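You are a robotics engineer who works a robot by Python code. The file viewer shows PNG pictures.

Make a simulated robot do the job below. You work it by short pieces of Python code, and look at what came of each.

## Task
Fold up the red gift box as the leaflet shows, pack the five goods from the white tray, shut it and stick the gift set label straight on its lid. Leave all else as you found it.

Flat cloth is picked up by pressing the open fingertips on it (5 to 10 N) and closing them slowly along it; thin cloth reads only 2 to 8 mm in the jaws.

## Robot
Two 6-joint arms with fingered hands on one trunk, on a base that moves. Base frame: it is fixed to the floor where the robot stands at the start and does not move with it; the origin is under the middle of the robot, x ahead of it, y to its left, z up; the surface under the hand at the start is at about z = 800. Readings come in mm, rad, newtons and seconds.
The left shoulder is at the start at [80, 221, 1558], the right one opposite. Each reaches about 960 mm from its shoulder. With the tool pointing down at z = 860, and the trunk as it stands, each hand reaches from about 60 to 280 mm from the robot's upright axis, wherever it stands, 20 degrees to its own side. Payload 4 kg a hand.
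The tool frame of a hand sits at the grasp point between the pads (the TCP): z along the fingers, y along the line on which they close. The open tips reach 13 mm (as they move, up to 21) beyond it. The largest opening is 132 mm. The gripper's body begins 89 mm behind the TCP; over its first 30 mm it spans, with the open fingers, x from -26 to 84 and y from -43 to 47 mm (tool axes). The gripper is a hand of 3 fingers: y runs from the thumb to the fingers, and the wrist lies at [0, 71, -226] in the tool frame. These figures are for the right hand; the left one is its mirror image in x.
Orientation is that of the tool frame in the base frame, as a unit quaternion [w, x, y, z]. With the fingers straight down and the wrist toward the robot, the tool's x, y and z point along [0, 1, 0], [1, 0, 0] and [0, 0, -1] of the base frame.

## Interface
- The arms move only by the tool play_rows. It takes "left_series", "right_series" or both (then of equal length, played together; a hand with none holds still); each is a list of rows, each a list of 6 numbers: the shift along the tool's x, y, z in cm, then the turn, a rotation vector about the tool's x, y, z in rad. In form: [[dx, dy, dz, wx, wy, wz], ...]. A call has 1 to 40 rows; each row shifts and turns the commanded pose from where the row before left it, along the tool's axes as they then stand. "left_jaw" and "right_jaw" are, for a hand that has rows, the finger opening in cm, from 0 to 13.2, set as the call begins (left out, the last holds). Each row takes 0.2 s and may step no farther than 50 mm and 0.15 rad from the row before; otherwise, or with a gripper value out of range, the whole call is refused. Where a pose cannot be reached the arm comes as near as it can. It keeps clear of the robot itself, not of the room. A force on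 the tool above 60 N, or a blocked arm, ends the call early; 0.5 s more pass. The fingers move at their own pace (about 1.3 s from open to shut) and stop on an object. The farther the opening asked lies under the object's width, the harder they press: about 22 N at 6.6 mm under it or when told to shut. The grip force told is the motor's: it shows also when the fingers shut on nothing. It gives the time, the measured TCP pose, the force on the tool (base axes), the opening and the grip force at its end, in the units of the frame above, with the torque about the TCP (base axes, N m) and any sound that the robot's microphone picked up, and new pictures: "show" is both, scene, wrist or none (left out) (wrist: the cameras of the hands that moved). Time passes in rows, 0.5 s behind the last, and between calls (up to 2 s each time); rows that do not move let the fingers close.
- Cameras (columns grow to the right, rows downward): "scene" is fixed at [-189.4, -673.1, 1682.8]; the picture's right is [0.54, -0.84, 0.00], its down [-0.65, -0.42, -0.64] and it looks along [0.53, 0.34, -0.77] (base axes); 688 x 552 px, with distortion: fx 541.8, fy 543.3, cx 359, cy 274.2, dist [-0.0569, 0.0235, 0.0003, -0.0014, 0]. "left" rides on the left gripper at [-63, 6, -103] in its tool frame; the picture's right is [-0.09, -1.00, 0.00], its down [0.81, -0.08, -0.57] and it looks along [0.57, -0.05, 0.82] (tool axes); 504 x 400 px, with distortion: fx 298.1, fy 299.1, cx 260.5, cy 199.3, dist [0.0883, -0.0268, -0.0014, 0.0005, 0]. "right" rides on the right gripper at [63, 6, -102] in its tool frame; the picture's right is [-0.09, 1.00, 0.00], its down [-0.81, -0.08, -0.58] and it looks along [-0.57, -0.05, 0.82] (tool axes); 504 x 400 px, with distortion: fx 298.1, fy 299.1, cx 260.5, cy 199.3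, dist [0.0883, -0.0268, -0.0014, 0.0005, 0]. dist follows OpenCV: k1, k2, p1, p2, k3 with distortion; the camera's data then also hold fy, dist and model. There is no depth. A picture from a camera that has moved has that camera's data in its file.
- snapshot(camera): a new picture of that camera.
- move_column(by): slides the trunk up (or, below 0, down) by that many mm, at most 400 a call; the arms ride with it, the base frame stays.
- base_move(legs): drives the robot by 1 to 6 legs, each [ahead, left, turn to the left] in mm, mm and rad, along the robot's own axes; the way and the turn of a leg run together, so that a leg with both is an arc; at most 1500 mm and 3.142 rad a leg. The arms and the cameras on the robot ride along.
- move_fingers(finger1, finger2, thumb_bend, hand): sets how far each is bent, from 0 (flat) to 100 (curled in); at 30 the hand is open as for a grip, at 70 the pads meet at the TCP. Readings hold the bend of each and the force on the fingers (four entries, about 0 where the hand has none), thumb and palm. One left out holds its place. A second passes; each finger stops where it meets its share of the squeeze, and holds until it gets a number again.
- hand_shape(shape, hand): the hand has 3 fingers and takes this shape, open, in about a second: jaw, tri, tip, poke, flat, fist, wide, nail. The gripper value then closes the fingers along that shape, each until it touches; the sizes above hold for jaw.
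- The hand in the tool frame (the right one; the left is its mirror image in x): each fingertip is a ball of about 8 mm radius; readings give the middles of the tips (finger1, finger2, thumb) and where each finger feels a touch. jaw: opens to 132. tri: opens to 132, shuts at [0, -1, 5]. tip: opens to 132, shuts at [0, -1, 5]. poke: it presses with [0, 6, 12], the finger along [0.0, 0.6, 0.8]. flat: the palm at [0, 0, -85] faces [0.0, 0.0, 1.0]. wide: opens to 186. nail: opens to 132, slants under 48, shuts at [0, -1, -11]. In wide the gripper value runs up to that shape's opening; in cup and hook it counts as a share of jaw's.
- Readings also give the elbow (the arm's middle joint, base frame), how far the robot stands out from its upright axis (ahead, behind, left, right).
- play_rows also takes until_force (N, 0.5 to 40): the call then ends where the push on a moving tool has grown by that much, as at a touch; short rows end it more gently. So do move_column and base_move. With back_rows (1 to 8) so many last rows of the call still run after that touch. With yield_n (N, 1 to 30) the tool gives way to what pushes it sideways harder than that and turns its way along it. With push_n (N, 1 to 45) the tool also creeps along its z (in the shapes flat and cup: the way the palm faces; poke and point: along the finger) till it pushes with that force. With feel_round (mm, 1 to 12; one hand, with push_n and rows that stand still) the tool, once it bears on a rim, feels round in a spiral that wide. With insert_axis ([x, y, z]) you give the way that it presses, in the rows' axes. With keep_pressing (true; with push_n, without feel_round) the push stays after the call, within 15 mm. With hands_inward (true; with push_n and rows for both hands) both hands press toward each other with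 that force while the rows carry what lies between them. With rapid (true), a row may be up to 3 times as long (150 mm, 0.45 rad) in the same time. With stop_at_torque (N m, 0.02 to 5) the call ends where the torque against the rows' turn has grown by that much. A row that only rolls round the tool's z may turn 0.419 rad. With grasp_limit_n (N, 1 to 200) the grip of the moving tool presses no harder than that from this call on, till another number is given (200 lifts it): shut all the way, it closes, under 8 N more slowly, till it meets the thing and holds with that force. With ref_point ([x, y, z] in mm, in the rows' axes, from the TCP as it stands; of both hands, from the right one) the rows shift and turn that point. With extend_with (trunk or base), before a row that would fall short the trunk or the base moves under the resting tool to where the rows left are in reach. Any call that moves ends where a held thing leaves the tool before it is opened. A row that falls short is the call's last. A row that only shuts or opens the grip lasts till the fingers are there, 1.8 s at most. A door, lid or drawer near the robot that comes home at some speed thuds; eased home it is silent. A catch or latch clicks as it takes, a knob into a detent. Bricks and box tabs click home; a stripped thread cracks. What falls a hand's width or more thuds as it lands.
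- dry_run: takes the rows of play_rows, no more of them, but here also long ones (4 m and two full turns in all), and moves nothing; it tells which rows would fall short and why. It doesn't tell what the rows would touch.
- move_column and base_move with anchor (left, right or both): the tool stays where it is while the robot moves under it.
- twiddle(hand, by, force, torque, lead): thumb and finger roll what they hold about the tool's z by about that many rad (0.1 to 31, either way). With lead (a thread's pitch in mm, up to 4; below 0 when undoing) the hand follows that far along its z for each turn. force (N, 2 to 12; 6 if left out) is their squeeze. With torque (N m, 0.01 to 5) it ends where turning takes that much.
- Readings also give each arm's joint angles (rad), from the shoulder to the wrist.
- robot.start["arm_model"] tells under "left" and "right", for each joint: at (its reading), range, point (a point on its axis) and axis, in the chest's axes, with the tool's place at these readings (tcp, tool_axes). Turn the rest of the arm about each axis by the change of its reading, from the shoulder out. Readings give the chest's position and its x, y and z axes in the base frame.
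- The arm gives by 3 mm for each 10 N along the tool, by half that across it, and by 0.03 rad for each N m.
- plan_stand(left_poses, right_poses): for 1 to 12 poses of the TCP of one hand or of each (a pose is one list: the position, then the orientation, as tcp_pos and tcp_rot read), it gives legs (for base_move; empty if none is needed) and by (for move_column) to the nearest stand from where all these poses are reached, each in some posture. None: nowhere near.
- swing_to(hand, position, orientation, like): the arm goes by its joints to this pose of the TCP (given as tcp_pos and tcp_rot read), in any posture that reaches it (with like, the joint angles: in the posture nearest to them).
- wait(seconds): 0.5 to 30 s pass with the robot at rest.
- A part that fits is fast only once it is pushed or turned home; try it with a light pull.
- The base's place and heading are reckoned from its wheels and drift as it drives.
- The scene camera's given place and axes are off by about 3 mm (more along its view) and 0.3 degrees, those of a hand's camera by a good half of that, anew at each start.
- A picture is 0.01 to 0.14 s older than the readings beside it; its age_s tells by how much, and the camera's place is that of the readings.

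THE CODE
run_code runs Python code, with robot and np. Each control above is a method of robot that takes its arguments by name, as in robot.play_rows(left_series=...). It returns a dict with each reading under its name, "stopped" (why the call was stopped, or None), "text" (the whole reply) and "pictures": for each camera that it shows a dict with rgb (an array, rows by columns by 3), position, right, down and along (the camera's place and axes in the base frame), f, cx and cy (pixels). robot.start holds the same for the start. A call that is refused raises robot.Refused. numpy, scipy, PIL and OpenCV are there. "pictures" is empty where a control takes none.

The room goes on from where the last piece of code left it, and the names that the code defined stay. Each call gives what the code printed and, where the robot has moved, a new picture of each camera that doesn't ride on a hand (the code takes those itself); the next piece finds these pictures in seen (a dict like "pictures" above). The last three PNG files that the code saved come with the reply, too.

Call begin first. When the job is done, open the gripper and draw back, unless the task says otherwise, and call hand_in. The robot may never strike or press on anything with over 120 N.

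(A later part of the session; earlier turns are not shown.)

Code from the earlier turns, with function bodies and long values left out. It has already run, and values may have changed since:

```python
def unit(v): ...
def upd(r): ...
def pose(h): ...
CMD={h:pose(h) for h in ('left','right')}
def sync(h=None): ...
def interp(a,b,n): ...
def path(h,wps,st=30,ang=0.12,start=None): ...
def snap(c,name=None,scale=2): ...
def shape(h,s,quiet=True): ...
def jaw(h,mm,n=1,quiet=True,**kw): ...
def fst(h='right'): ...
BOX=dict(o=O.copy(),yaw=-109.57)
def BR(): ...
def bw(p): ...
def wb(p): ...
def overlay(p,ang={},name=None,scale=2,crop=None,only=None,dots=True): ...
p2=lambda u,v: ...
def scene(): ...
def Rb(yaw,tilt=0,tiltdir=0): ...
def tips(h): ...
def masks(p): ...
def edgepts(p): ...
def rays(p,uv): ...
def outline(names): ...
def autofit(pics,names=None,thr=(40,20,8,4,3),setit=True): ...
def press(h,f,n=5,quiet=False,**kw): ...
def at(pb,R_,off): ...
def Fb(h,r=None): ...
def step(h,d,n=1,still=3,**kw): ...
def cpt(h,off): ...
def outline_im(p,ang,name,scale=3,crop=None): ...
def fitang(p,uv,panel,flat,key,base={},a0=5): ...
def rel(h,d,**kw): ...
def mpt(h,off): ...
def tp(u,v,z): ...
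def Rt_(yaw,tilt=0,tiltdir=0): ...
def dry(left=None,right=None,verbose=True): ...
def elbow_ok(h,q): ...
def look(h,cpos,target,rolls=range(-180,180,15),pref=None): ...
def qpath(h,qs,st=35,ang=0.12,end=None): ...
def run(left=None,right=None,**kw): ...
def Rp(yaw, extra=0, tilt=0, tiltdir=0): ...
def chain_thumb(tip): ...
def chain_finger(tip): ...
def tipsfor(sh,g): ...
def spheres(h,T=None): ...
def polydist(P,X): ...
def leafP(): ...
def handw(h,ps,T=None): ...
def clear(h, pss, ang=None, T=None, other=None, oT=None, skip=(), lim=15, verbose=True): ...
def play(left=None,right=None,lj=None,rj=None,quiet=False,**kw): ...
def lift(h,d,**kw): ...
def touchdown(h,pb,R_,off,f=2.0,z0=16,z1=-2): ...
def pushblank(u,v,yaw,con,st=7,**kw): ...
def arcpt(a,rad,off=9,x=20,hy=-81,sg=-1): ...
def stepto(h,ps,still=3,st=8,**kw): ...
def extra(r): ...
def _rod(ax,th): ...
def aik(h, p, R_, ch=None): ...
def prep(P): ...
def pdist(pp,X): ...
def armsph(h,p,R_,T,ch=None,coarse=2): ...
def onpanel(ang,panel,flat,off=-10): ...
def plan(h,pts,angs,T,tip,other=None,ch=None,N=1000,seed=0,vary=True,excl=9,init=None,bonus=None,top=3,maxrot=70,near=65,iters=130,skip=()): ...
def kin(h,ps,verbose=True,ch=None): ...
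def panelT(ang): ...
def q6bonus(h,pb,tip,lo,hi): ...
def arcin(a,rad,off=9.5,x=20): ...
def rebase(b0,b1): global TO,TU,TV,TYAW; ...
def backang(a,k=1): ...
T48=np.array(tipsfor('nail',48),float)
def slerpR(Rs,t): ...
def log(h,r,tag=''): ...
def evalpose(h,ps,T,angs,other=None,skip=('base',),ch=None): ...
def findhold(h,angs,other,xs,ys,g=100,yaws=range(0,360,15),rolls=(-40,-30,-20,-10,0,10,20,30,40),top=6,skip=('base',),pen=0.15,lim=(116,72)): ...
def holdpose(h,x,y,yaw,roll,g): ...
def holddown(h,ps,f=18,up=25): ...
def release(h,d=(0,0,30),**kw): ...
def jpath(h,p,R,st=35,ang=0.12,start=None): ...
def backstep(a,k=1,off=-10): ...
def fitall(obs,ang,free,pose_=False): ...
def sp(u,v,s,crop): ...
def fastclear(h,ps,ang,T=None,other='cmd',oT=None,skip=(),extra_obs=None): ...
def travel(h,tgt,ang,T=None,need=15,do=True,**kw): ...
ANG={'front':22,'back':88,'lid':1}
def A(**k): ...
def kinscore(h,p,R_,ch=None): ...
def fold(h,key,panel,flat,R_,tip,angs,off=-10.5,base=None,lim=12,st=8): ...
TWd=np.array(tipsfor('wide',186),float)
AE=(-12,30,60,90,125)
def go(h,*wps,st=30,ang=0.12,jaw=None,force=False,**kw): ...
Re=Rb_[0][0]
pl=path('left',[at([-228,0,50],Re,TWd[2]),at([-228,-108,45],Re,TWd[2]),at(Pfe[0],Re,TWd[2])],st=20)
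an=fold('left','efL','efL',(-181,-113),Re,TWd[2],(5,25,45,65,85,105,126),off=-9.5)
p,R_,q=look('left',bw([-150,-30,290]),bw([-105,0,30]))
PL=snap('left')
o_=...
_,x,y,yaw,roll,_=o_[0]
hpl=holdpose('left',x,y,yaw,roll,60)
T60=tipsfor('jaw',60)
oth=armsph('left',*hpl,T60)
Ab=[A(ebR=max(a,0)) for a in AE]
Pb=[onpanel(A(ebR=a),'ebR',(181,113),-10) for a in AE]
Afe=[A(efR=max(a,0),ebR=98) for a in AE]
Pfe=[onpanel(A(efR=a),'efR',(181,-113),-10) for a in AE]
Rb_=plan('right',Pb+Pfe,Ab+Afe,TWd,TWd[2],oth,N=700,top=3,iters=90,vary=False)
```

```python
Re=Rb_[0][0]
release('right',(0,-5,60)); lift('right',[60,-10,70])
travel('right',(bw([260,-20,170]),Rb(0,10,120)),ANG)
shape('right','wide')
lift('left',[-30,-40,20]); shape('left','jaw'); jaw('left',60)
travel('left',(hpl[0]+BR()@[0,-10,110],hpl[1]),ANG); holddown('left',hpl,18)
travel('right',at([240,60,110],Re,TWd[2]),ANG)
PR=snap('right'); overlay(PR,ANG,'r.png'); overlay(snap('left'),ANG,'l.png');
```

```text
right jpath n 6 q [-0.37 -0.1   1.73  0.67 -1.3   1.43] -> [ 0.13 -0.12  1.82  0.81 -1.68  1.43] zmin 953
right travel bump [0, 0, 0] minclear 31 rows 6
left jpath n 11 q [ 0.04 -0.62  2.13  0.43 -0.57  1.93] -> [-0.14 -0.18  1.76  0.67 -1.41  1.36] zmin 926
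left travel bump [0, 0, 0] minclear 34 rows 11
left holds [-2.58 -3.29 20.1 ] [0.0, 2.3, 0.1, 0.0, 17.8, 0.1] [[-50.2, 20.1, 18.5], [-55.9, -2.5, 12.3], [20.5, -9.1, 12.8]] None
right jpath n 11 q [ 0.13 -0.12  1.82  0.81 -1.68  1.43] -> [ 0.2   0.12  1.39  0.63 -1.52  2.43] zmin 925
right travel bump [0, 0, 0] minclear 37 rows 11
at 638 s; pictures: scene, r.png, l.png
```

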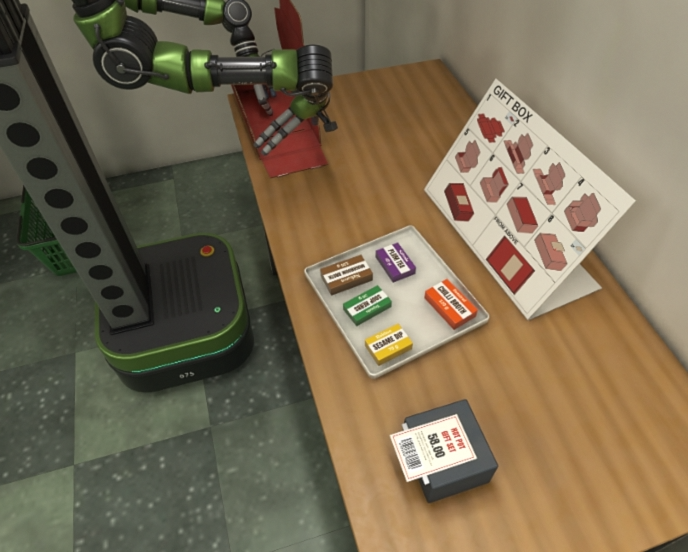

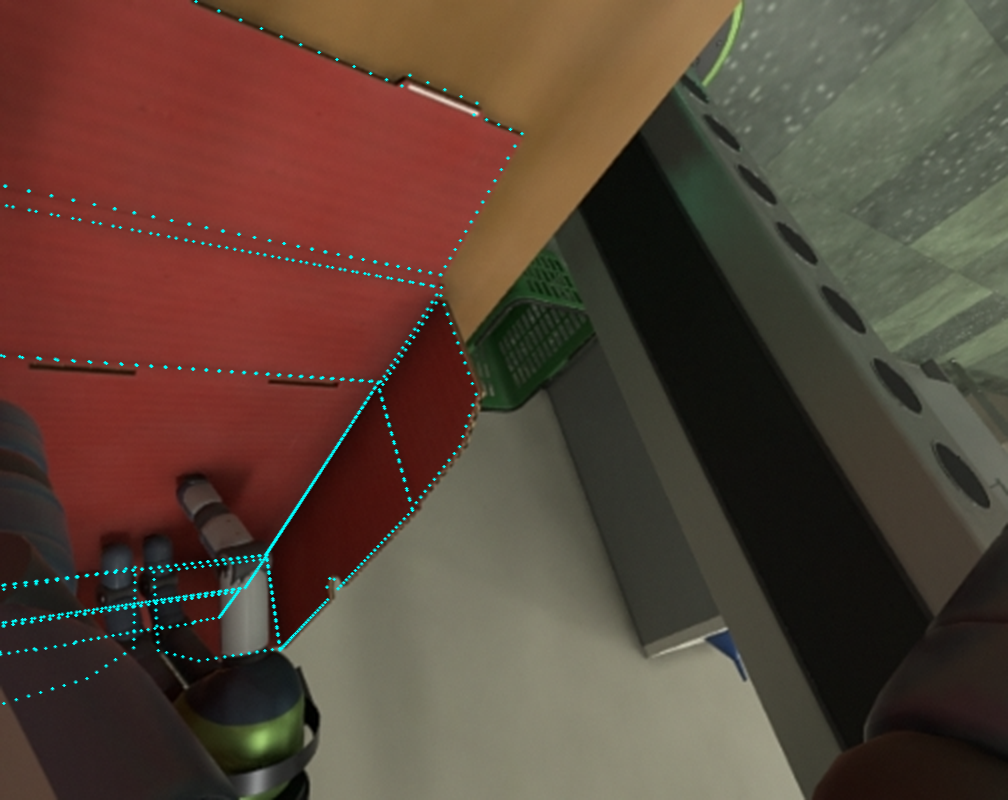

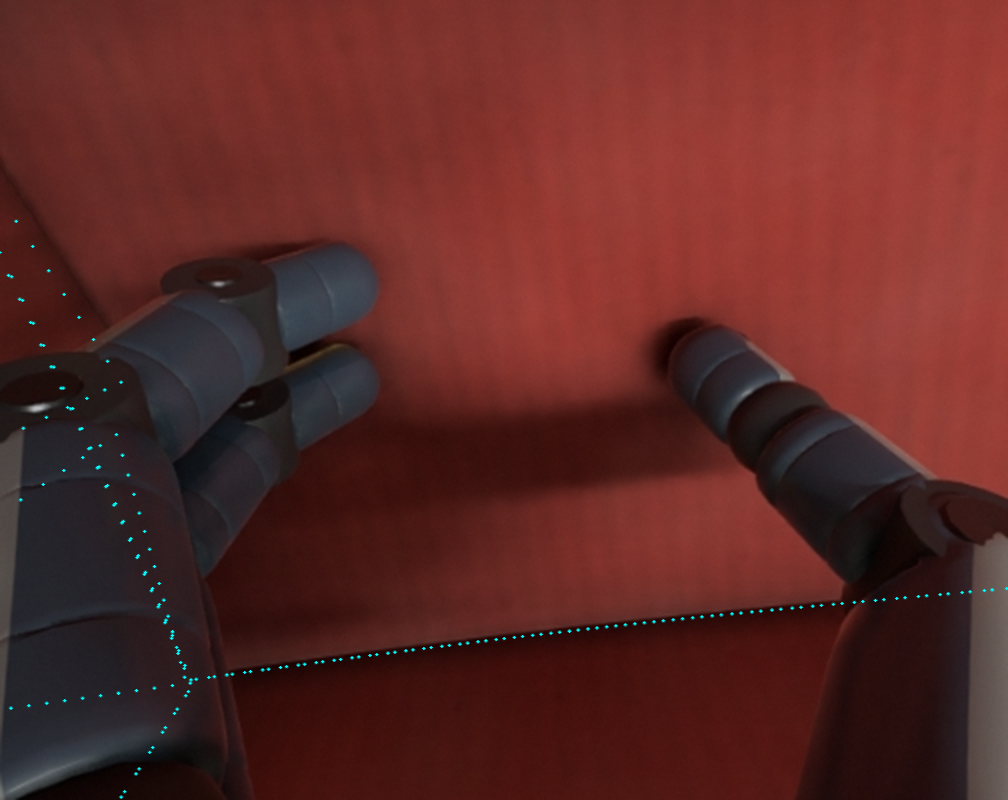

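```python
pr=path('right',[at([225,108,50],Re,TWd[2]),at(Pb[0],Re,TWd[2])],st=20); print(fastclear('right',pr,ANG).min(0).round()); kin('right',pr); run(right=pr,quiet=True)
an=fold('right','ebR','ebR',(181,113),Re,TWd[2],(5,25,45,65,85,105,122),off=-9.5)
upd(robot.wait(seconds=5))
fold('right','ebR','ebR',(181,113),Re,TWd[2],(105,85,60),off=-9.5)
ANG.update(ebR=96)
pr=path('right',[at([228,0,50],Re,TWd[2]),at([228,-108,45],Re,TWd[2]),at(Pfe[0],Re,TWd[2])],st=20); print(fastclear('right',pr,ANG).min(0).round()); kin('right',pr); run(right=pr,quiet=True)
an=fold('right','efR','efR',(181,-113),Re,TWd[2],(5,25,45,65,85,105,122),off=-9.5)
upd(robot.wait(seconds=5))
fold('right','efR','efR',(181,-113),Re,TWd[2],(105,85,60),off=-9.5)
ANG.update(efR=96)
lift('right',[50,0,60])
p,R_,q=look('right',bw([170,-30,290]),bw([115,0,30]))
travel('right',(p,R_),ANG)
PR=snap('right'); overlay(PR,ANG,'r.png',2.5);
```

```text
[ 26. 183.  14. 165. 999.]
right kin min 40.3 at 6/7 q [ 0.04  0.3   0.9   0.68 -1.19  2.37] slack 42 maxjump 0.13 end [ 0.04  0.3   0.9   0.68 -1.19  2.37]
5 tip [181.5  86.6  25.3] F [-0.22  0.19 -0.02] ff [0.0, 0.0, 0.3, 0.1] oF [-5.96 -2.29 18.19] [] 
25 tip [178.9  66.5  23.7] F [ 0.42  0.98 -0.16] ff [0.0, 0.0, 0.7, 0.1] oF [-4.3  -2.68 18.03] [] 
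45 tip [171.7  47.8  24.2] F [0.55 0.72 0.31] ff [0.0, 0.0, 0.8, 0.0] oF [-5.15 -1.84 16.75] [] 
65 tip [155.8  35.9  26.9] F [0.82 0.49 0.11] ff [0.0, 0.1, 0.8, 0.1] oF [-4.62 -2.43 17.73] [] 
85 tip [137.   23.2  24.6] F [ 0.62  0.03 -0.01] ff [0.0, 0.0, 0.6, 0.1] oF [-4.34 -1.88 17.37] [] 
105 tip [114.8  23.1  25.6] F [ 0.93 -0.58  0.21] ff [0.0, 0.0, 0.7, 0.0] oF [-4.11 -1.9  17.26] [] 
122 tip [99.2 27.3 23.2] F [ 1.12 -0.29 -0.19] ff [0.0, 0.0, 0.8, 0.0] oF [-4.07 -2.02 17.15] [] 
105 tip [116.8  21.4  23. ] F [ 0.04 -0.07  0.16] ff [0.0, 0.1, 0.1, 0.0] oF [-4.14 -1.69 17.19] [] 
85 tip [137.3  22.5  24.6] F [ 0.43 -0.02  0.22] ff [0.0, 0.0, 0.1, 0.1] oF [-3.57 -2.21 18.14] [] 
60 tip [159.5  34.1  23.8] F [ 0.17  0.1  -0.49] ff [0.0, 0.1, 0.0, 0.0] oF [-4.36 -2.08 17.66] [] 
[ 24. 262.  13. 121. 999.]
right kin min 41.6 at 9/13 q [ 0.31 -0.28  1.61  0.63 -1.45  2.23] slack 97 maxjump 0.07 end [ 0.12 -0.29  1.57  0.66 -1.29  2.36]
5 tip [182.4 -87.3  26.1] F [-0.07 -0.09  0.  ] ff [0.1, 0.0, 0.4, 0.1] oF [-3.9  -1.97 18.99] [] 
25 tip [179.5 -63.7  27.5] F [ 0.5  -1.13 -0.22] ff [0.1, 0.1, 1.1, 0.1] oF [-4.32 -1.84 16.89] [] 
45 tip [172.  -48.3  26.2] F [ 0.27 -1.11 -0.34] ff [0.1, 0.1, 0.9, 0.0] oF [-4.18 -1.17 16.61] [] 
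65 tip [155.5 -31.3  29.8] F [ 0.62 -0.09 -0.06] ff [0.0, 0.0, 0.7, 0.0] oF [-3.46 -1.91 17.3 ] [] 
85 tip [136.9 -22.7  26.6] F [ 0.47 -0.3   0.03] ff [0.0, 0.0, 0.7, 0.0] oF [-3.89 -1.9  17.11] [] 
105 tip [117.5 -25.9  25.8] F [ 0.57 -0.08 -0.24] ff [0.0, 0.0, 0.7, 0.0] oF [-3.38 -2.42 17.59] [] 
122 tip [ 98.  -24.3  28.6] F [ 0.75 -0.04 -0.24] ff [0.1, 0.1, 0.5, 0.0] oF [-3.54 -1.94 17.53] [] 
105 tip [115.7 -21.9  26.2] F [ 0.48  0.34 -0.11] ff [0.0, 0.1, 0.2, 0.0] oF [-3.63 -1.53 16.7 ] [] 
85 tip [136.3 -24.4  27.4] F [ 0.01  0.11 -0.14] ff [0.0, 0.1, 0.0, 0.0] oF [-3.13 -2.1  18.1 ] [] 
60 tip [158.7 -35.3  27.9] F [ 0.17 -0.05  0.03] ff [0.0, 0.0, 0.0, 0.0] oF [-2.08 -1.71 17.06] [] 
look roll 30 [141. -10. 172.] [-0.46  0.58 -0.68]
right jpath n 20 q [ 0.18 -0.14  1.64  0.63 -1.5   2.44] -> [-0.01 -0.24  1.74  1.07 -1.51  0.52] zmin 903
right travel bump [0, 0, 0] minclear 45 rows 20
at 693 s; pictures: scene, r.png
```

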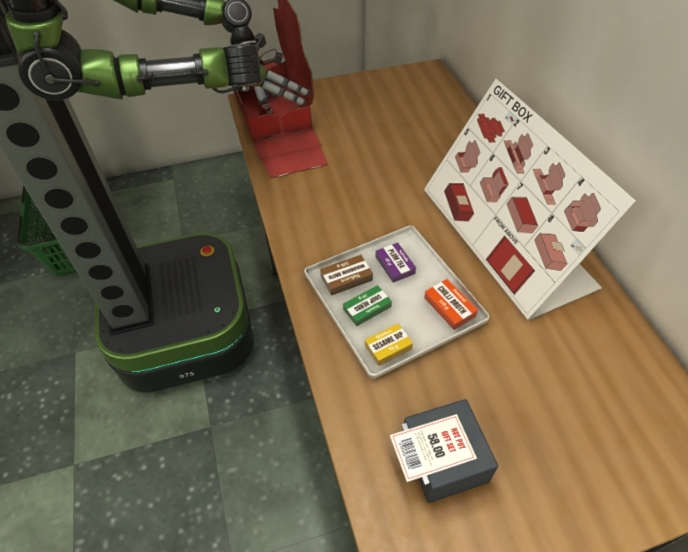

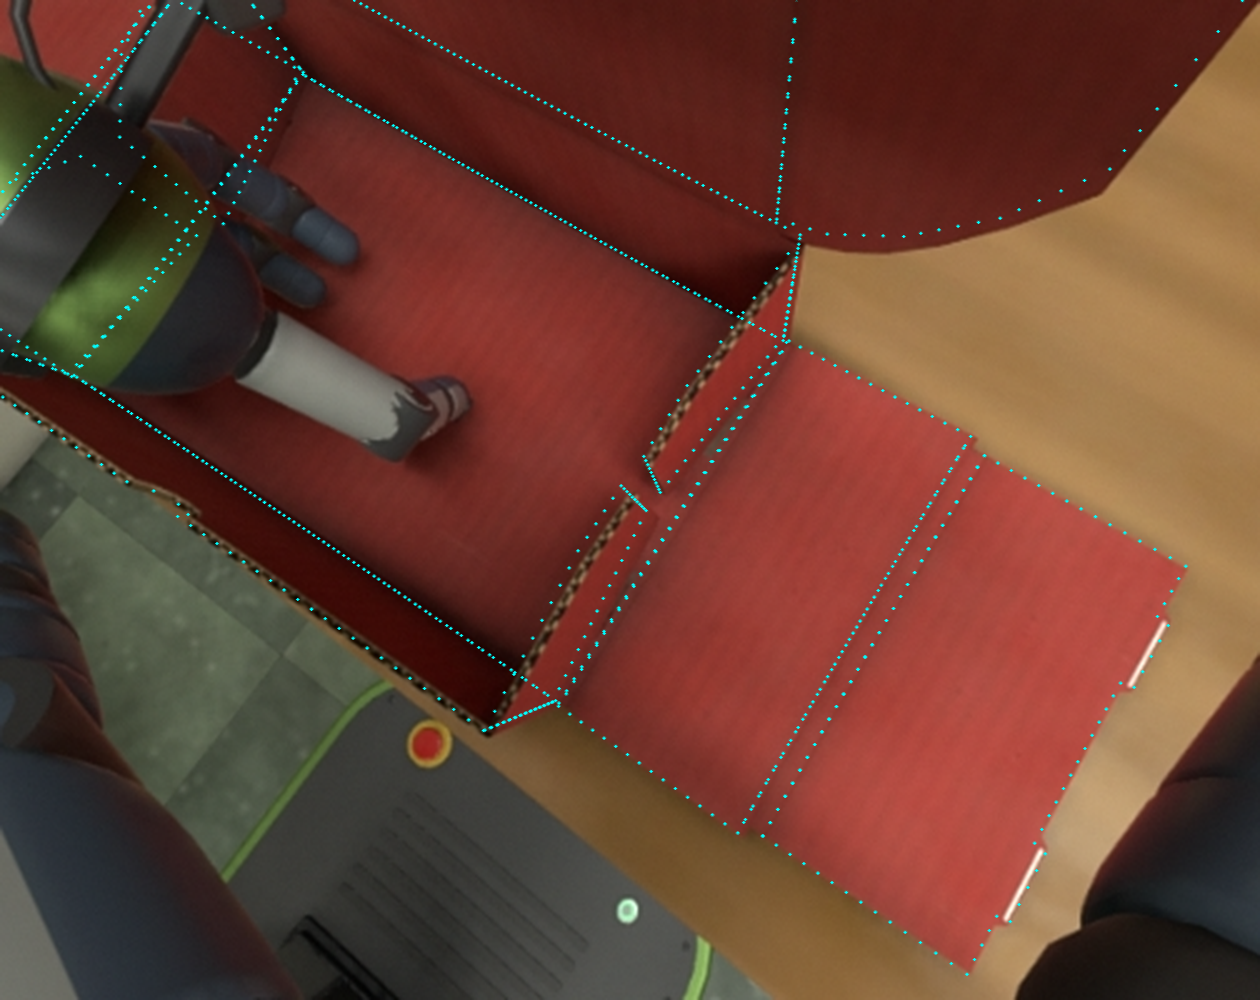

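```python
ANG.update(ebR=95,efR=92,back=91)
print(np.round(pose('right')[0]-CMD['right'][0],1)); sync('right')
def release(h,d=(0,0,30),**kw):
    sync(h); r=lift(h,d,**kw); upd(robot.wait(seconds=0.5)); sync(h); return r
oth=armsph('left',*CMD['left'],None)
Al=[A(back=a) for a in (91,80,70)]; Pl=[onpanel(A(back=a),'lid',(95,172),10) for a in (100,80,70)]; print(np.round(Pl))
Rl=plan('right',Pl,Al,TWd,TWd[2],oth,N=500,top=3,iters=60,vary=False)
```

```text
[ 0.2  2.2 -7.1]
[[ 95.  55.  88.]
 [ 95.  87.  91.]
 [ 95. 102.  89.]]
score 29.0 {'kin': 40.6, 'table': 112.3, 'leaf': 296.3, 'box': 43.4, 'other': 67.5} z [ 0.4   0.55 -0.74] [ 0.4   0.55 -0.74] y [ 0.9  -0.39  0.19] [ 0.9  -0.39  0.19] thumb [-0.14  0.67 -0.73] [-0.14  0.67 -0.73]
score 29.0 {'kin': 54.0, 'table': 121.1, 'leaf': 231.7, 'box': 38.8, 'other': 74.2} z [ 0.01  0.9  -0.43] [ 0.01  0.9  -0.43] y [0.85 0.22 0.48] [0.85 0.22 0.48] thumb [-0.44  0.65 -0.62] [-0.44  0.65 -0.62]
score 29.0 {'kin': 49.3, 'table': 121.5, 'leaf': 241.5, 'box': 38.5, 'other': 73.7} z [ 0.03  0.92 -0.4 ] [ 0.03  0.92 -0.4 ] y [0.82 0.2  0.54] [0.82 0.2  0.54] thumb [-0.4   0.67 -0.62] [-0.4   0.67 -0.62]
at 693 s; pictures: none, as the robot has not moved
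```

```python
Rr=Rl[1][0]
travel('right',at([95,30,110],Rr,TWd[2]),ANG)
go('right',at(Pl[0],Rr,TWd[2]),st=15,quiet=True)
fold('right','back','lid',(95,172),Rr,TWd[2],(90,80,72),off=9)
upd(robot.wait(seconds=1))
fold('right','back','lid',(95,172),Rr,TWd[2],(85,105),off=9)
go('right',at([130,10,130],Rr,TWd[2]),quiet=True)
p,R_,q=look('right',bw([270,0,260]),bw([100,50,90]))
travel('right',(p,R_),ANG)
PR=snap('right'); Sx=scene(); overlay(PR,A(back=85),'r.png',2.5); overlay(Sx,A(back=85),'s.png',4,(190,0,430,190));
```

```text
right jpath n 7 q [-0.02 -0.24  1.72  1.06 -1.5   0.51] -> [-0.24 -0.27  1.65  0.7  -0.72  0.48] zmin 944
right travel bump [0, 0, 0] minclear 27 rows 7
90 tip [95.1 69.7 89.9] F [ 0.1  -0.18 -0.04] ff [0.0, 0.1, 0.0, 0.0] oF [-2.33 -0.95 18.44] [] 
80 tip [96.7 86.5 91.3] F [-0.08 -0.7  -0.07] ff [0.0, 0.1, 0.7, 0.1] oF [-0.47 -1.29 17.76] [] 
72 tip [95.2 96.4 89.6] F [ 0.24 -0.51  0.05] ff [0.0, 0.0, 0.5, 0.0] oF [-0.67 -1.16 18.08] [] 
85 tip [99.4 79.7 89.6] F [-0.11 -0.36 -0.09] ff [0.1, 0.0, 0.2, 0.0] oF [-2.22 -1.14 17.98] [] 
105 tip [97.8 50.3 84.1] F [-0.14  0.   -0.25] ff [0.1, 0.1, 0.1, 0.0] oF [-1.05 -0.74 17.67] [] 
look roll 105 [188.  31. 174.] [-0.31  0.67 -0.67]
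right jpath n 14 q [-0.12 -0.35  1.77  0.75 -0.84  0.39] -> [ 0.   -0.34  1.68  1.69 -0.77  1.01] zmin 965
right travel bump [60, 0, 40] minclear 15 rows 14
at 709 s; pictures: scene, r.png, s.png
```

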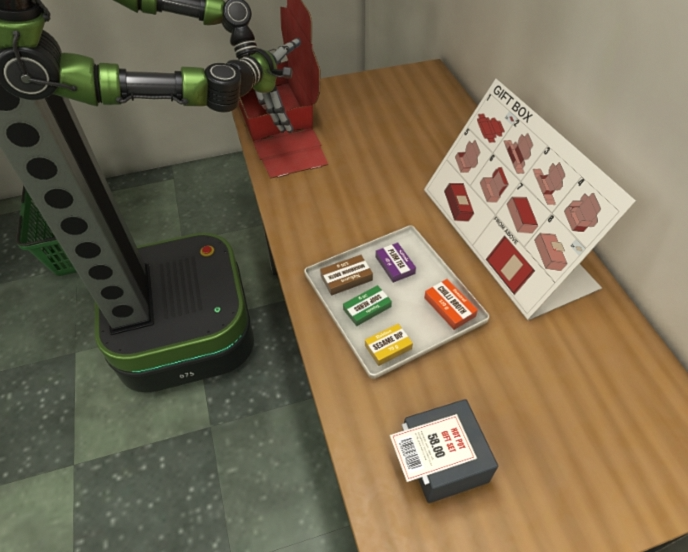

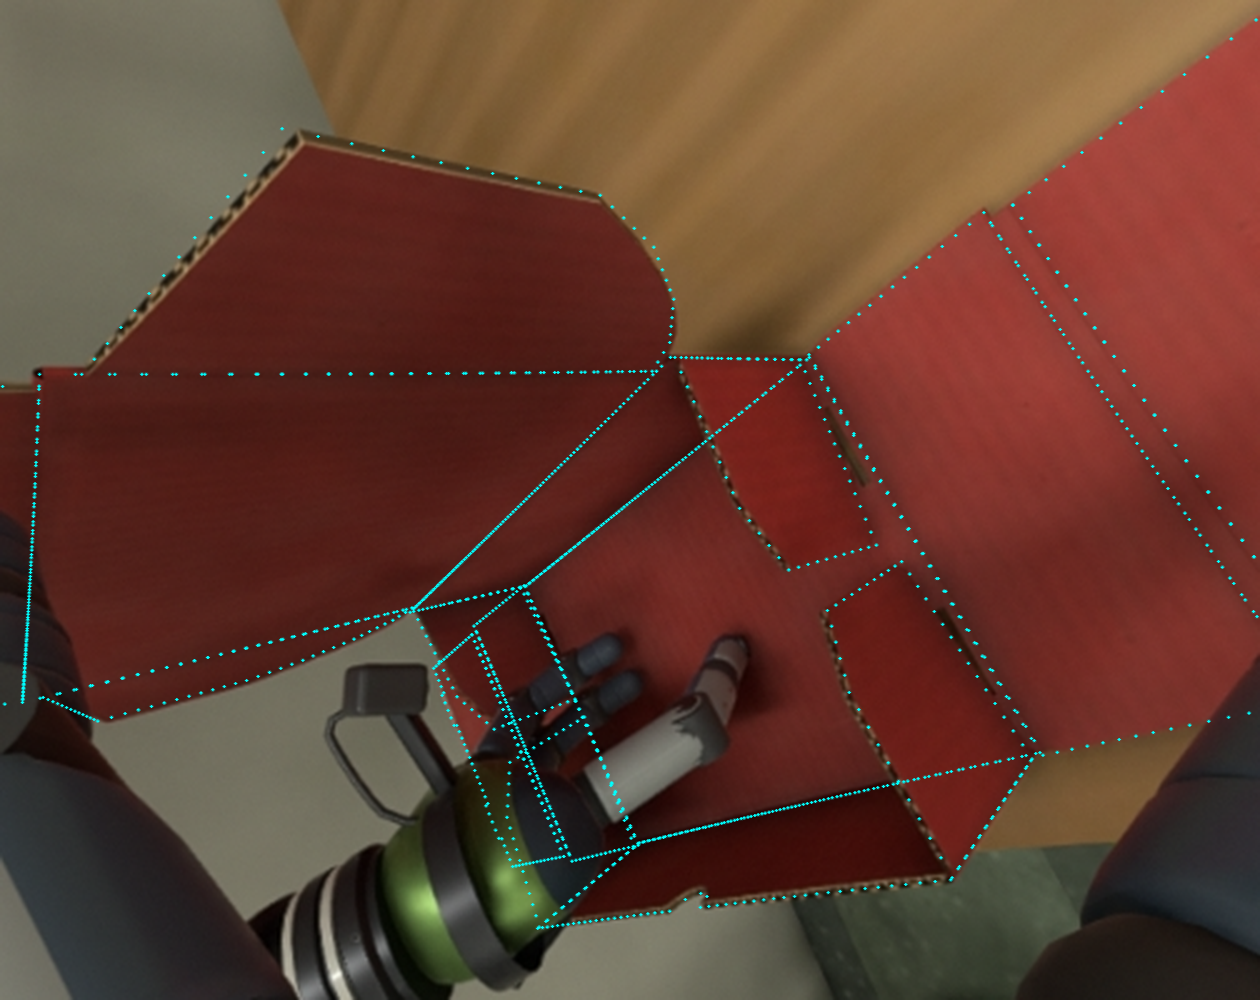

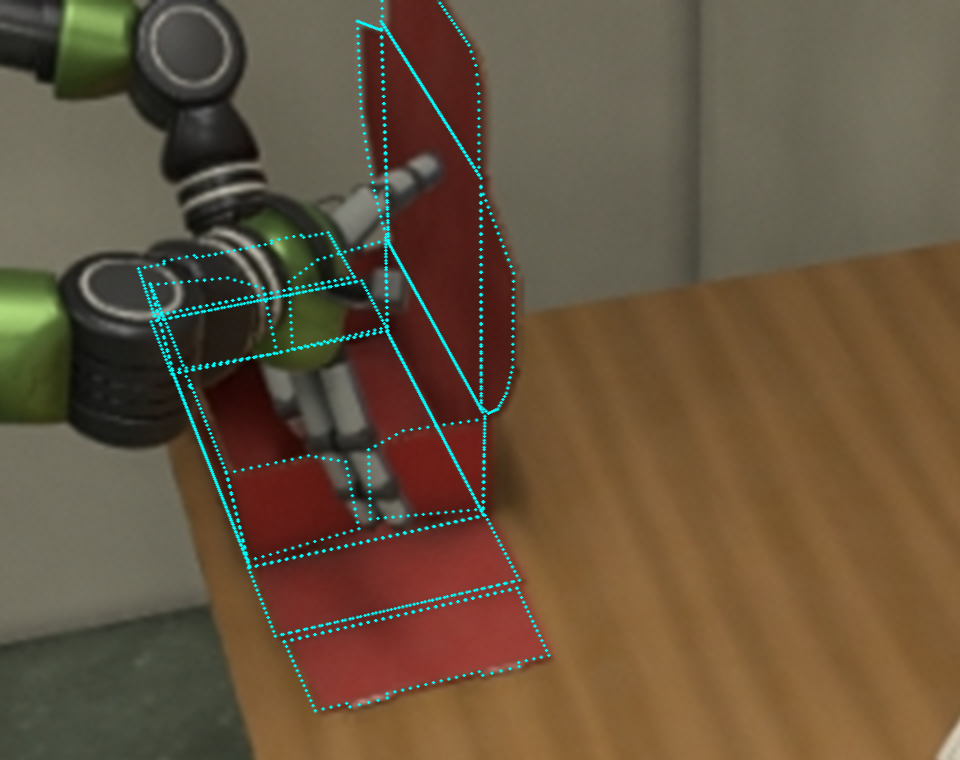

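```python
ANG.update(back=85)
def SL(a,b1,b2,n='L'): return A(**{'so'+n:a,'sp'+n:b1,'si'+n:b2})
TD=unit(chain_thumb(TWd[2])[2]-chain_thumb(TWd[2])[0])
vert=lambda R_: -40*np.arccos(np.clip(-(R_[0]@TD)[2],-1,1))
Rh=plan('right',[[70,-10,9],[70,-10,9]],[SL(90,45,45),SL(90,10,10)],TWd,TWd[2],None,N=600,top=3,iters=90,vary=False,bonus=vert,skip=('base',))[0][0]
hph=at([70,-10,8.5],Rh,TWd[2]); oth=armsph('right',*hph,TWd)
Sa=[(0,0,0),(20,10,9),(45,13,12),(70,13,12),(90,14,13)]; Aa=[SL(*s) for s in Sa]
Pa=[onpanel(a,'siL',(-266,-15),-10) for a in Aa]; print(np.round(Pa))
Sb=[(90,14,13),(90,32,28),(90,48,44),(90,63,59),(90,77,73)]; Ab=[SL(*s) for s in Sb]
Pb=[onpanel(a,'siL',(-268,-15),-10) for a in Ab]; print(np.round(Pb))
RES={}
for nm,T in (('wide',TWd),('nail',T48)):
    print(nm); RES[nm+'a']=plan('left',Pa,Aa,T,T[2],oth,N=500,top=2,iters=120,maxrot=80)
    RES[nm+'b']=plan('left',Pb,Ab,T,T[2],oth,N=500,top=2,iters=120,maxrot=90)
```

```text
score 28.0 {'kin': 46.4, 'table': 66.5, 'leaf': 420.0, 'box': 37.4} z [-0.07 -0.66 -0.75] [-0.07 -0.66 -0.75] y [-0.07 -0.74  0.67] [-0.07 -0.74  0.67] thumb [-0.02 -0.17 -0.98] [-0.02 -0.17 -0.98]
score 27.5 {'kin': 30.3, 'table': 66.5, 'leaf': 412.6, 'box': 39.5} z [ 0.06 -0.66 -0.75] [ 0.06 -0.66 -0.75] y [ 0.05 -0.75  0.66] [ 0.05 -0.75  0.66] thumb [ 0.02 -0.16 -0.99] [ 0.02 -0.16 -0.99]
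score 25.9 {'kin': 67.8, 'table': 66.3, 'leaf': 372.5, 'box': 25.2} z [ 0.68 -0.04 -0.73] [ 0.68 -0.04 -0.73] y [ 0.72 -0.11  0.68] [ 0.72 -0.11  0.68] thumb [ 0.2   0.02 -0.98] [ 0.2   0.02 -0.98]
[[-266.  -15.  -10.]
 [-254.  -15.   59.]
 [-211.  -15.  112.]
 [-156.  -15.  138.]
 [-105.  -15.  140.]]
[[-104.  -15.  142.]
 [ -73.  -15.  121.]
 [ -58.  -15.   89.]
 [ -61.  -15.   56.]
 [ -78.  -15.   30.]]
wide
score -7.1 {'kin': 23.3, 'table': 157.0, 'leaf': 621.8, 'box': -8.3, 'other': 132.7} z [-0.33  0.17 -0.93] [ 0.27  0.51 -0.82] y [-0.9   0.25  0.36] [-0.96  0.15 -0.22] thumb [ 0.2   0.02 -0.98] [ 0.73  0.35 -0.58]
score -7.3 {'kin': 37.4, 'table': 132.6, 'leaf': 611.9, 'box': -9.4, 'other': 43.3} z [ 0.74 -0.08 -0.67] [ 0.91  0.16 -0.38] y [ 0.66 -0.16  0.74] [ 0.41 -0.2   0.89] thumb [ 0.28  0.02 -0.96] [ 0.56  0.24 -0.79]
score 28.8 {'kin': 57.2, 'table': 83.6, 'leaf': 559.4, 'box': 33.7, 'other': 51.9} z [-0.61  0.08 -0.79] [-0.6   0.07 -0.8 ] y [-0.68 -0.56  0.47] [-0.7  -0.52  0.49] thumb [-0.16  0.36 -0.92] [-0.14  0.33 -0.93]
score 28.6 {'kin': 43.3, 'table': 84.7, 'leaf': 559.8, 'box': 35.0, 'other': 36.2} z [ 0.01 -0.22 -0.97] [ 0.02 -0.29 -0.96] y [ 0.21 -0.95  0.22] [ 0.15 -0.94  0.29] thumb [-0.1   0.31 -0.94] [-0.06  0.25 -0.97]
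nail
score 28.6 {'kin': 39.4, 'table': 106.5, 'leaf': 590.2, 'box': 31.5, 'other': 75.6} z [ 0.79  0.44 -0.43] [ 0.76  0.41 -0.5 ] y [0.46 0.04 0.89] [0.5  0.11 0.86] thumb [0.9  0.37 0.24] [0.91 0.39 0.16]
score 28.5 {'kin': 35.9, 'table': 102.5, 'leaf': 593.7, 'box': 25.8, 'other': 78.4} z [ 0.84  0.2  -0.51] [ 0.85  0.15 -0.51] y [ 0.54 -0.16  0.82] [ 0.53 -0.16  0.83] thumb [0.99 0.05 0.13] [0.99 0.02 0.13]
score 18.1 {'kin': 32.7, 'table': 57.8, 'leaf': 527.1, 'box': 15.9, 'other': 16.8} z [ 0.17  0.61 -0.77] [ 0.09  0.52 -0.85] y [-0.24  0.79  0.57] [0.08 0.85 0.52] thumb [-0.02  0.97 -0.23] [ 0.12  0.94 -0.32]
score -2.2 {'kin': 18.7, 'table': 11.0, 'leaf': 553.8, 'box': -4.2, 'other': 83.2} z [ 0.28  0.12 -0.95] [ 0.26  0.11 -0.96] y [-0.18 -0.97 -0.17] [-0.13 -0.98 -0.14] thumb [ 0.11 -0.53 -0.84] [ 0.12 -0.54 -0.83]
at 709 s; pictures: none, as the robot has not moved
```

```python
Ra=RES['naila'][0][2]; Rbb=RES['wideb'][0][2]
release('left',(0,-10,110))
travel('left',(bw([-250,-30,170]),Rb(150,15,60)),ANG)
shape('left','nail'); jaw('left',48)
travel('right',(hph[0]+[0,0,100],hph[1]),ANG); holddown('right',hph,16)
travel('left',at([-320,-15,50],Ra,T48[2]),ANG)
pl=path('left',[at([-310,-15,-18],Ra,T48[2]),at([-266,-15,-18],Ra,T48[2])],st=20); print(fastclear('left',pl,ANG).min(0).round()); kin('left',pl); run(left=pl,quiet=True)
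overlay(snap('right'),ANG,'r.png'); overlay(snap('left'),ANG,'l.png');
```

```text
left jpath n 10 q [-0.16 -0.17  1.74  0.67 -1.39  1.37] -> [ 0.59 -0.04  1.74  0.63 -2.16  0.65] zmin 927
left travel bump [0, 0, 0] minclear 51 rows 10
Traceback (most recent call last):
  File "code98", line 4, in <module>
    travel('left',(bw([-250,-30,170]),Rb(150,15,60)),ANG)
    ~~~~~~^^^^^^^^^^^^^^^^^^^^^^^^^^^^^^^^^^^^^^^^^^^^^^^
  File "code76", line 28, in travel
    if do: return run(**{h:ps},quiet=True,**kw)
                  ~~~^^^^^^^^^^^^^^^^^^^^^^^^^^
  File "code40", line 16, in run
    if 'fall short' in r['text']: raise Exception(r['text'])
                                  ^^^^^^^^^^^^^^^^^^^^^^^^^^
Exception: left hand would fall short: row 9, 10 (row 9: joint 5 at its end (1 is at the shoulder); short by 25.0 mm and 0.035 rad; no clear posture reaches the last pose from here; it does with the base 0.0 mm ahead and 100.0 to the left; it does with the tool turned by [0.105, -0.227, 0.07] rad about the base axes; with extend_with the robot looks for a place from which the rows are in reach)
left fingertips at the last pose, as now bent (base frame): [[937.0, 497.0, 969.0], [927.0, 518.0, 963.0], [861.0, 475.0, 967.0]]
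at 711 s; pictures: scene
```

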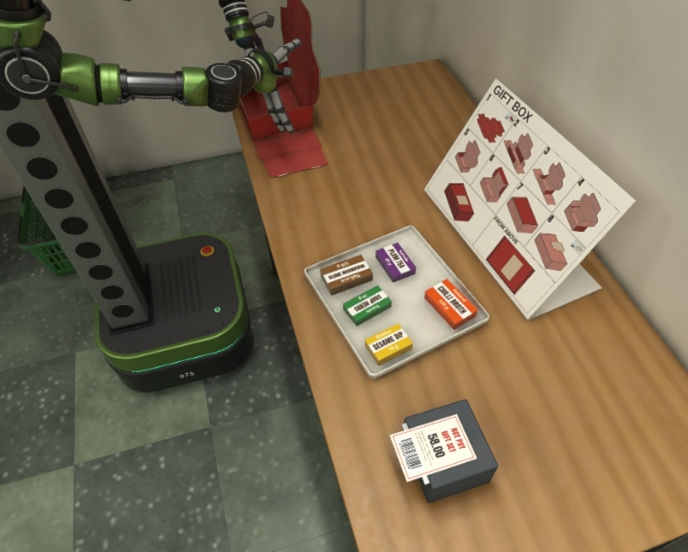

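```python
shape_ok=fastclear('left',[CMD['left']],ANG,tipsfor('jaw',132)); print(shape_ok.round())
rel('left',[-50,-5,10],quiet=True)
travel('left',at([-330,-15,90],Ra,T48[2]),ANG)
shape('left','nail'); jaw('left',48)
travel('right',(hph[0]+[0,0,100],hph[1]),ANG); holddown('right',hph,16)
pl=path('left',[at([-312,-15,-18],Ra,T48[2]),at([-266,-15,-18],Ra,T48[2])],st=20); print(fastclear('left',pl,ANG).min(0).round()); kin('left',pl); run(left=pl,quiet=True)
overlay(snap('right'),ANG,'r.png'); overlay(snap('left'),ANG,'l.png');
```

```text
[[113. 478.  51. 102. 999.]]
left jpath n 30 q [-0.   -0.21  1.8   0.68 -1.51  1.26] -> [ 0.9   0.07  1.29  0.41 -1.41 -2.09] zmin 915
left travel bump [0, 0, 0] minclear 26 rows 30
right jpath n 50 q [ 0.01 -0.34  1.69  1.69 -0.78  1.01] -> [-0.56  0.16  1.48  0.02 -1.66 -2.53] zmin 964
right travel bump [0, 0, 30] minclear 29 rows 50
right holds [ 0.03 -7.32 17.4 ] [0.1, 0.0, 0.0, 0.1, 15.8, 0.1] [[66.7, -165.0, 139.2], [42.4, -162.1, 139.5], [71.2, -6.5, 10.2]] None
[105. 710.  11. 262. 999.]
left kin min 21.4 at 5/9 q [ 0.86  0.23  0.72  0.48 -1.02 -2.25] slack 23 maxjump 0.13 end [ 0.77  0.11  0.88  0.48 -1.02 -2.15]
at 742 s; pictures: scene, r.png, l.png
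```

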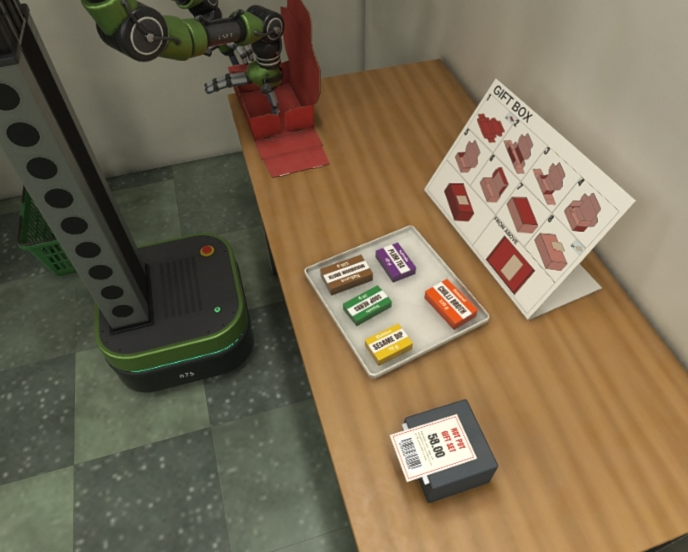

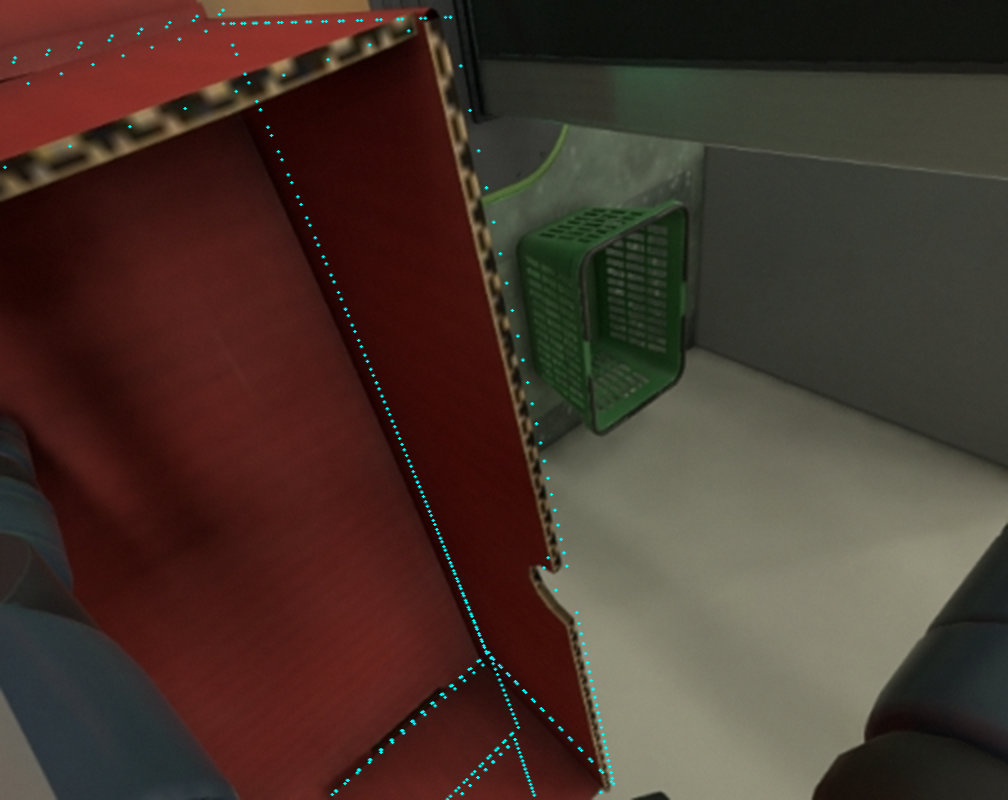

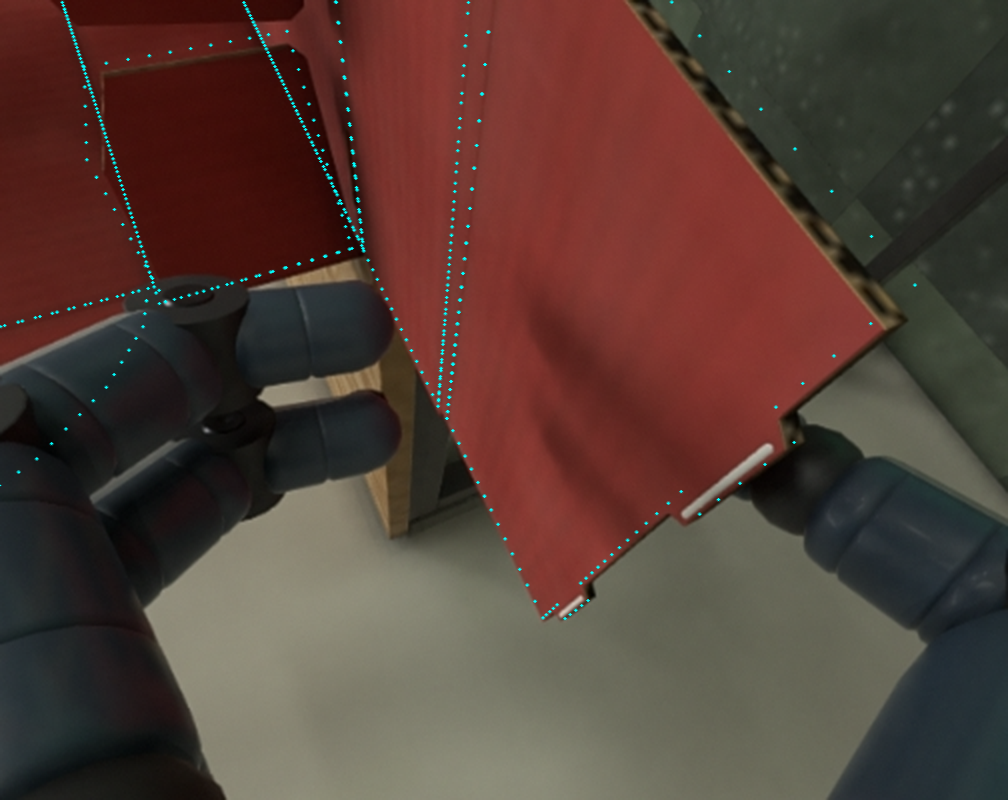

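```python
def nullside(h,f,k=2.5,n=3):
    for i in range(n):
        r=upd(robot.wait(seconds=0.5)); F=np.array(r[h+'_mean force']); F[2]=0
        if np.linalg.norm(F)<1.8: break
        p,R_=CMD[h]; ps=interp(CMD[h],(p+F/k,R_),3); ps+=[ps[-1]]*3
        play(**{h:ps},push_n=f,keep_pressing=True,insert_axis=[float(x) for x in R_.T@np.array([0,0,-1.])],quiet=True); sync(h)
        print(h,'side',Fb(h))
nullside('right',16)
PL=snap('left'); PR=snap('right')
overlay(PR,ANG,'r.png'); overlay(PL,ANG,'l.png'); print(tips('right')[2])
```

```text
[71.4 -0.7  8.6]
at 742 s; pictures: scene, r.png, l.png
```

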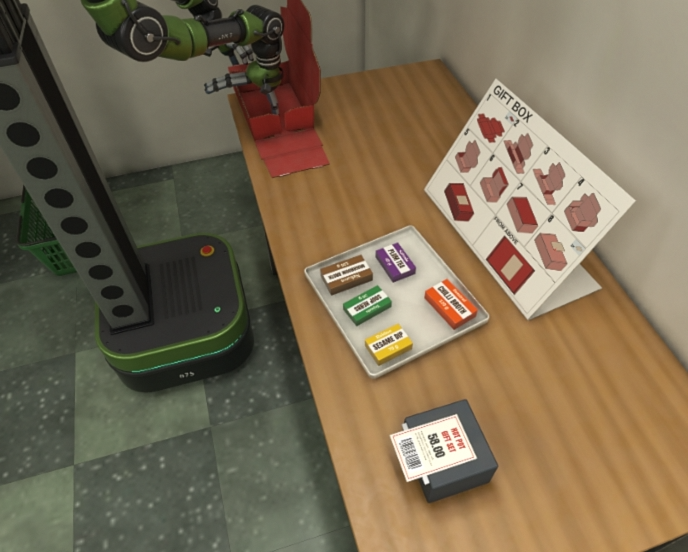

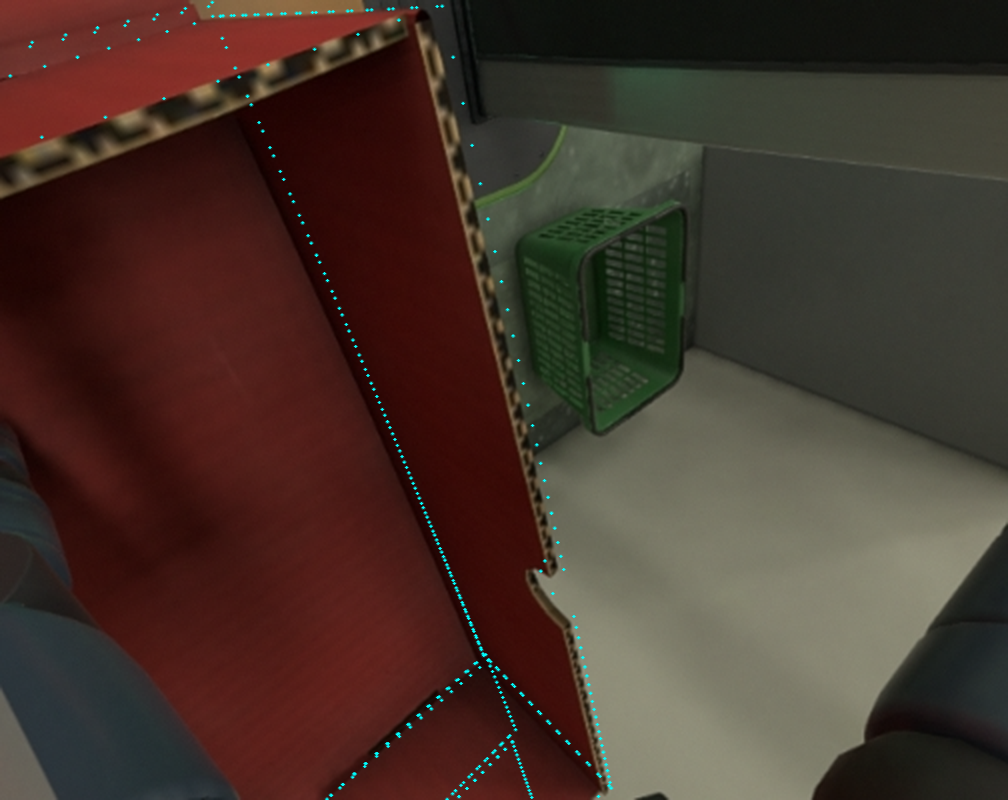

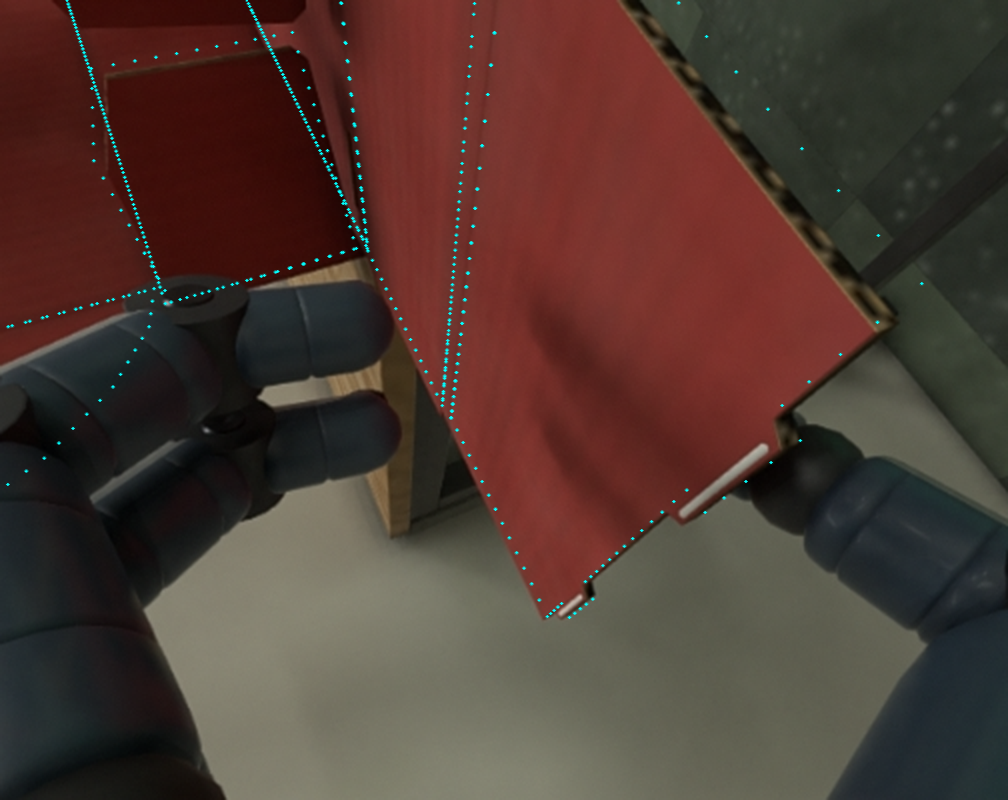

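```python
b0=dict(BOX)
fitall([(PL,p2(893,322),'siL',(-280,-76)),(PL,p2(543,618),'siL',(-280,76)),(PL,p2(363,256),'base',(-124,82)),(PR,p2(420,12),'front',(122,-155)),(PR,p2(480,652),'base',(-122,-81)),(PR,p2(606,792),'front',(-122,-155))],ANG,['front','soL'],True)
print(wb(b0['o']).round(1),BOX['yaw']-b0['yaw'])
def side(h,n,S_,R_,tip,flat=(266,-15),off=-10,lim=10,st=8):
    sg=-1 if n=='L' else 1
    for s in S_:
        an=SL(*s,n=n); r=stepto(h,at(onpanel(an,'si'+n,(sg*flat[0],flat[1]),off),R_,tip),st=st); log(h,r,s)
        if r['stopped'] or np.linalg.norm(Fb(h,r))>lim: raise Exception('aborted')
    return an
an=side('left','L',[(2,1,1),(12,6,5),(25,11,10),(40,12,11),(55,12,11)],Ra,T48[2])
overlay(snap('left'),an,'l.png'); print(tips('right')[2])
```

```text
[124. 107.] 2.6
{'front': 87.5, 'back': 85, 'lid': 1, 'ebL': 101, 'efL': 99, 'ebR': 95, 'efR': 92, 'soL': 0.2} [-1.3 -2.6  0.8  0.   3.1 -0.1  1.6  2.1 -1.9  3.2 -0.9  2. ]
[ 0.2 -3.   0. ] -0.17787003538838064
(2, 1, 1) tip [-265.9  -13.8   -5.7] F [-0.17 -0.13 -0.2 ] ff [0.0, 0.0, 0.2, 0.0] oF [ 1.76  1.06 15.86] [] 
(12, 6, 5) tip [-263.1  -14.3   28.8] F [ 0.8  -0.13 -0.38] ff [0.0, 0.1, 0.7, 0.0] oF [ 1.75 -0.1  16.59] [] 
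(25, 11, 10) tip [-246.7  -13.8   70.3] F [-0.2  -0.44 -0.9 ] ff [0.0, 0.0, 1.0, 0.0] oF [ 1.85 -0.03 16.28] [] 
(40, 12, 11) tip [-223.1  -14.7  102.5] F [-0.62 -0.28 -0.64] ff [0.1, 0.1, 0.9, 0.0] oF [ 0.84 -1.76 15.92] [] 
(55, 12, 11) tip [-191.7  -12.9  121.4] F [-0.69  0.12 -0.84] ff [0.0, 0.1, 0.7, 0.1] oF [ 1.31 -1.08 17.  ] [] 
[70.7 -3.9  9.3]
at 753 s; pictures: scene, l.png
```

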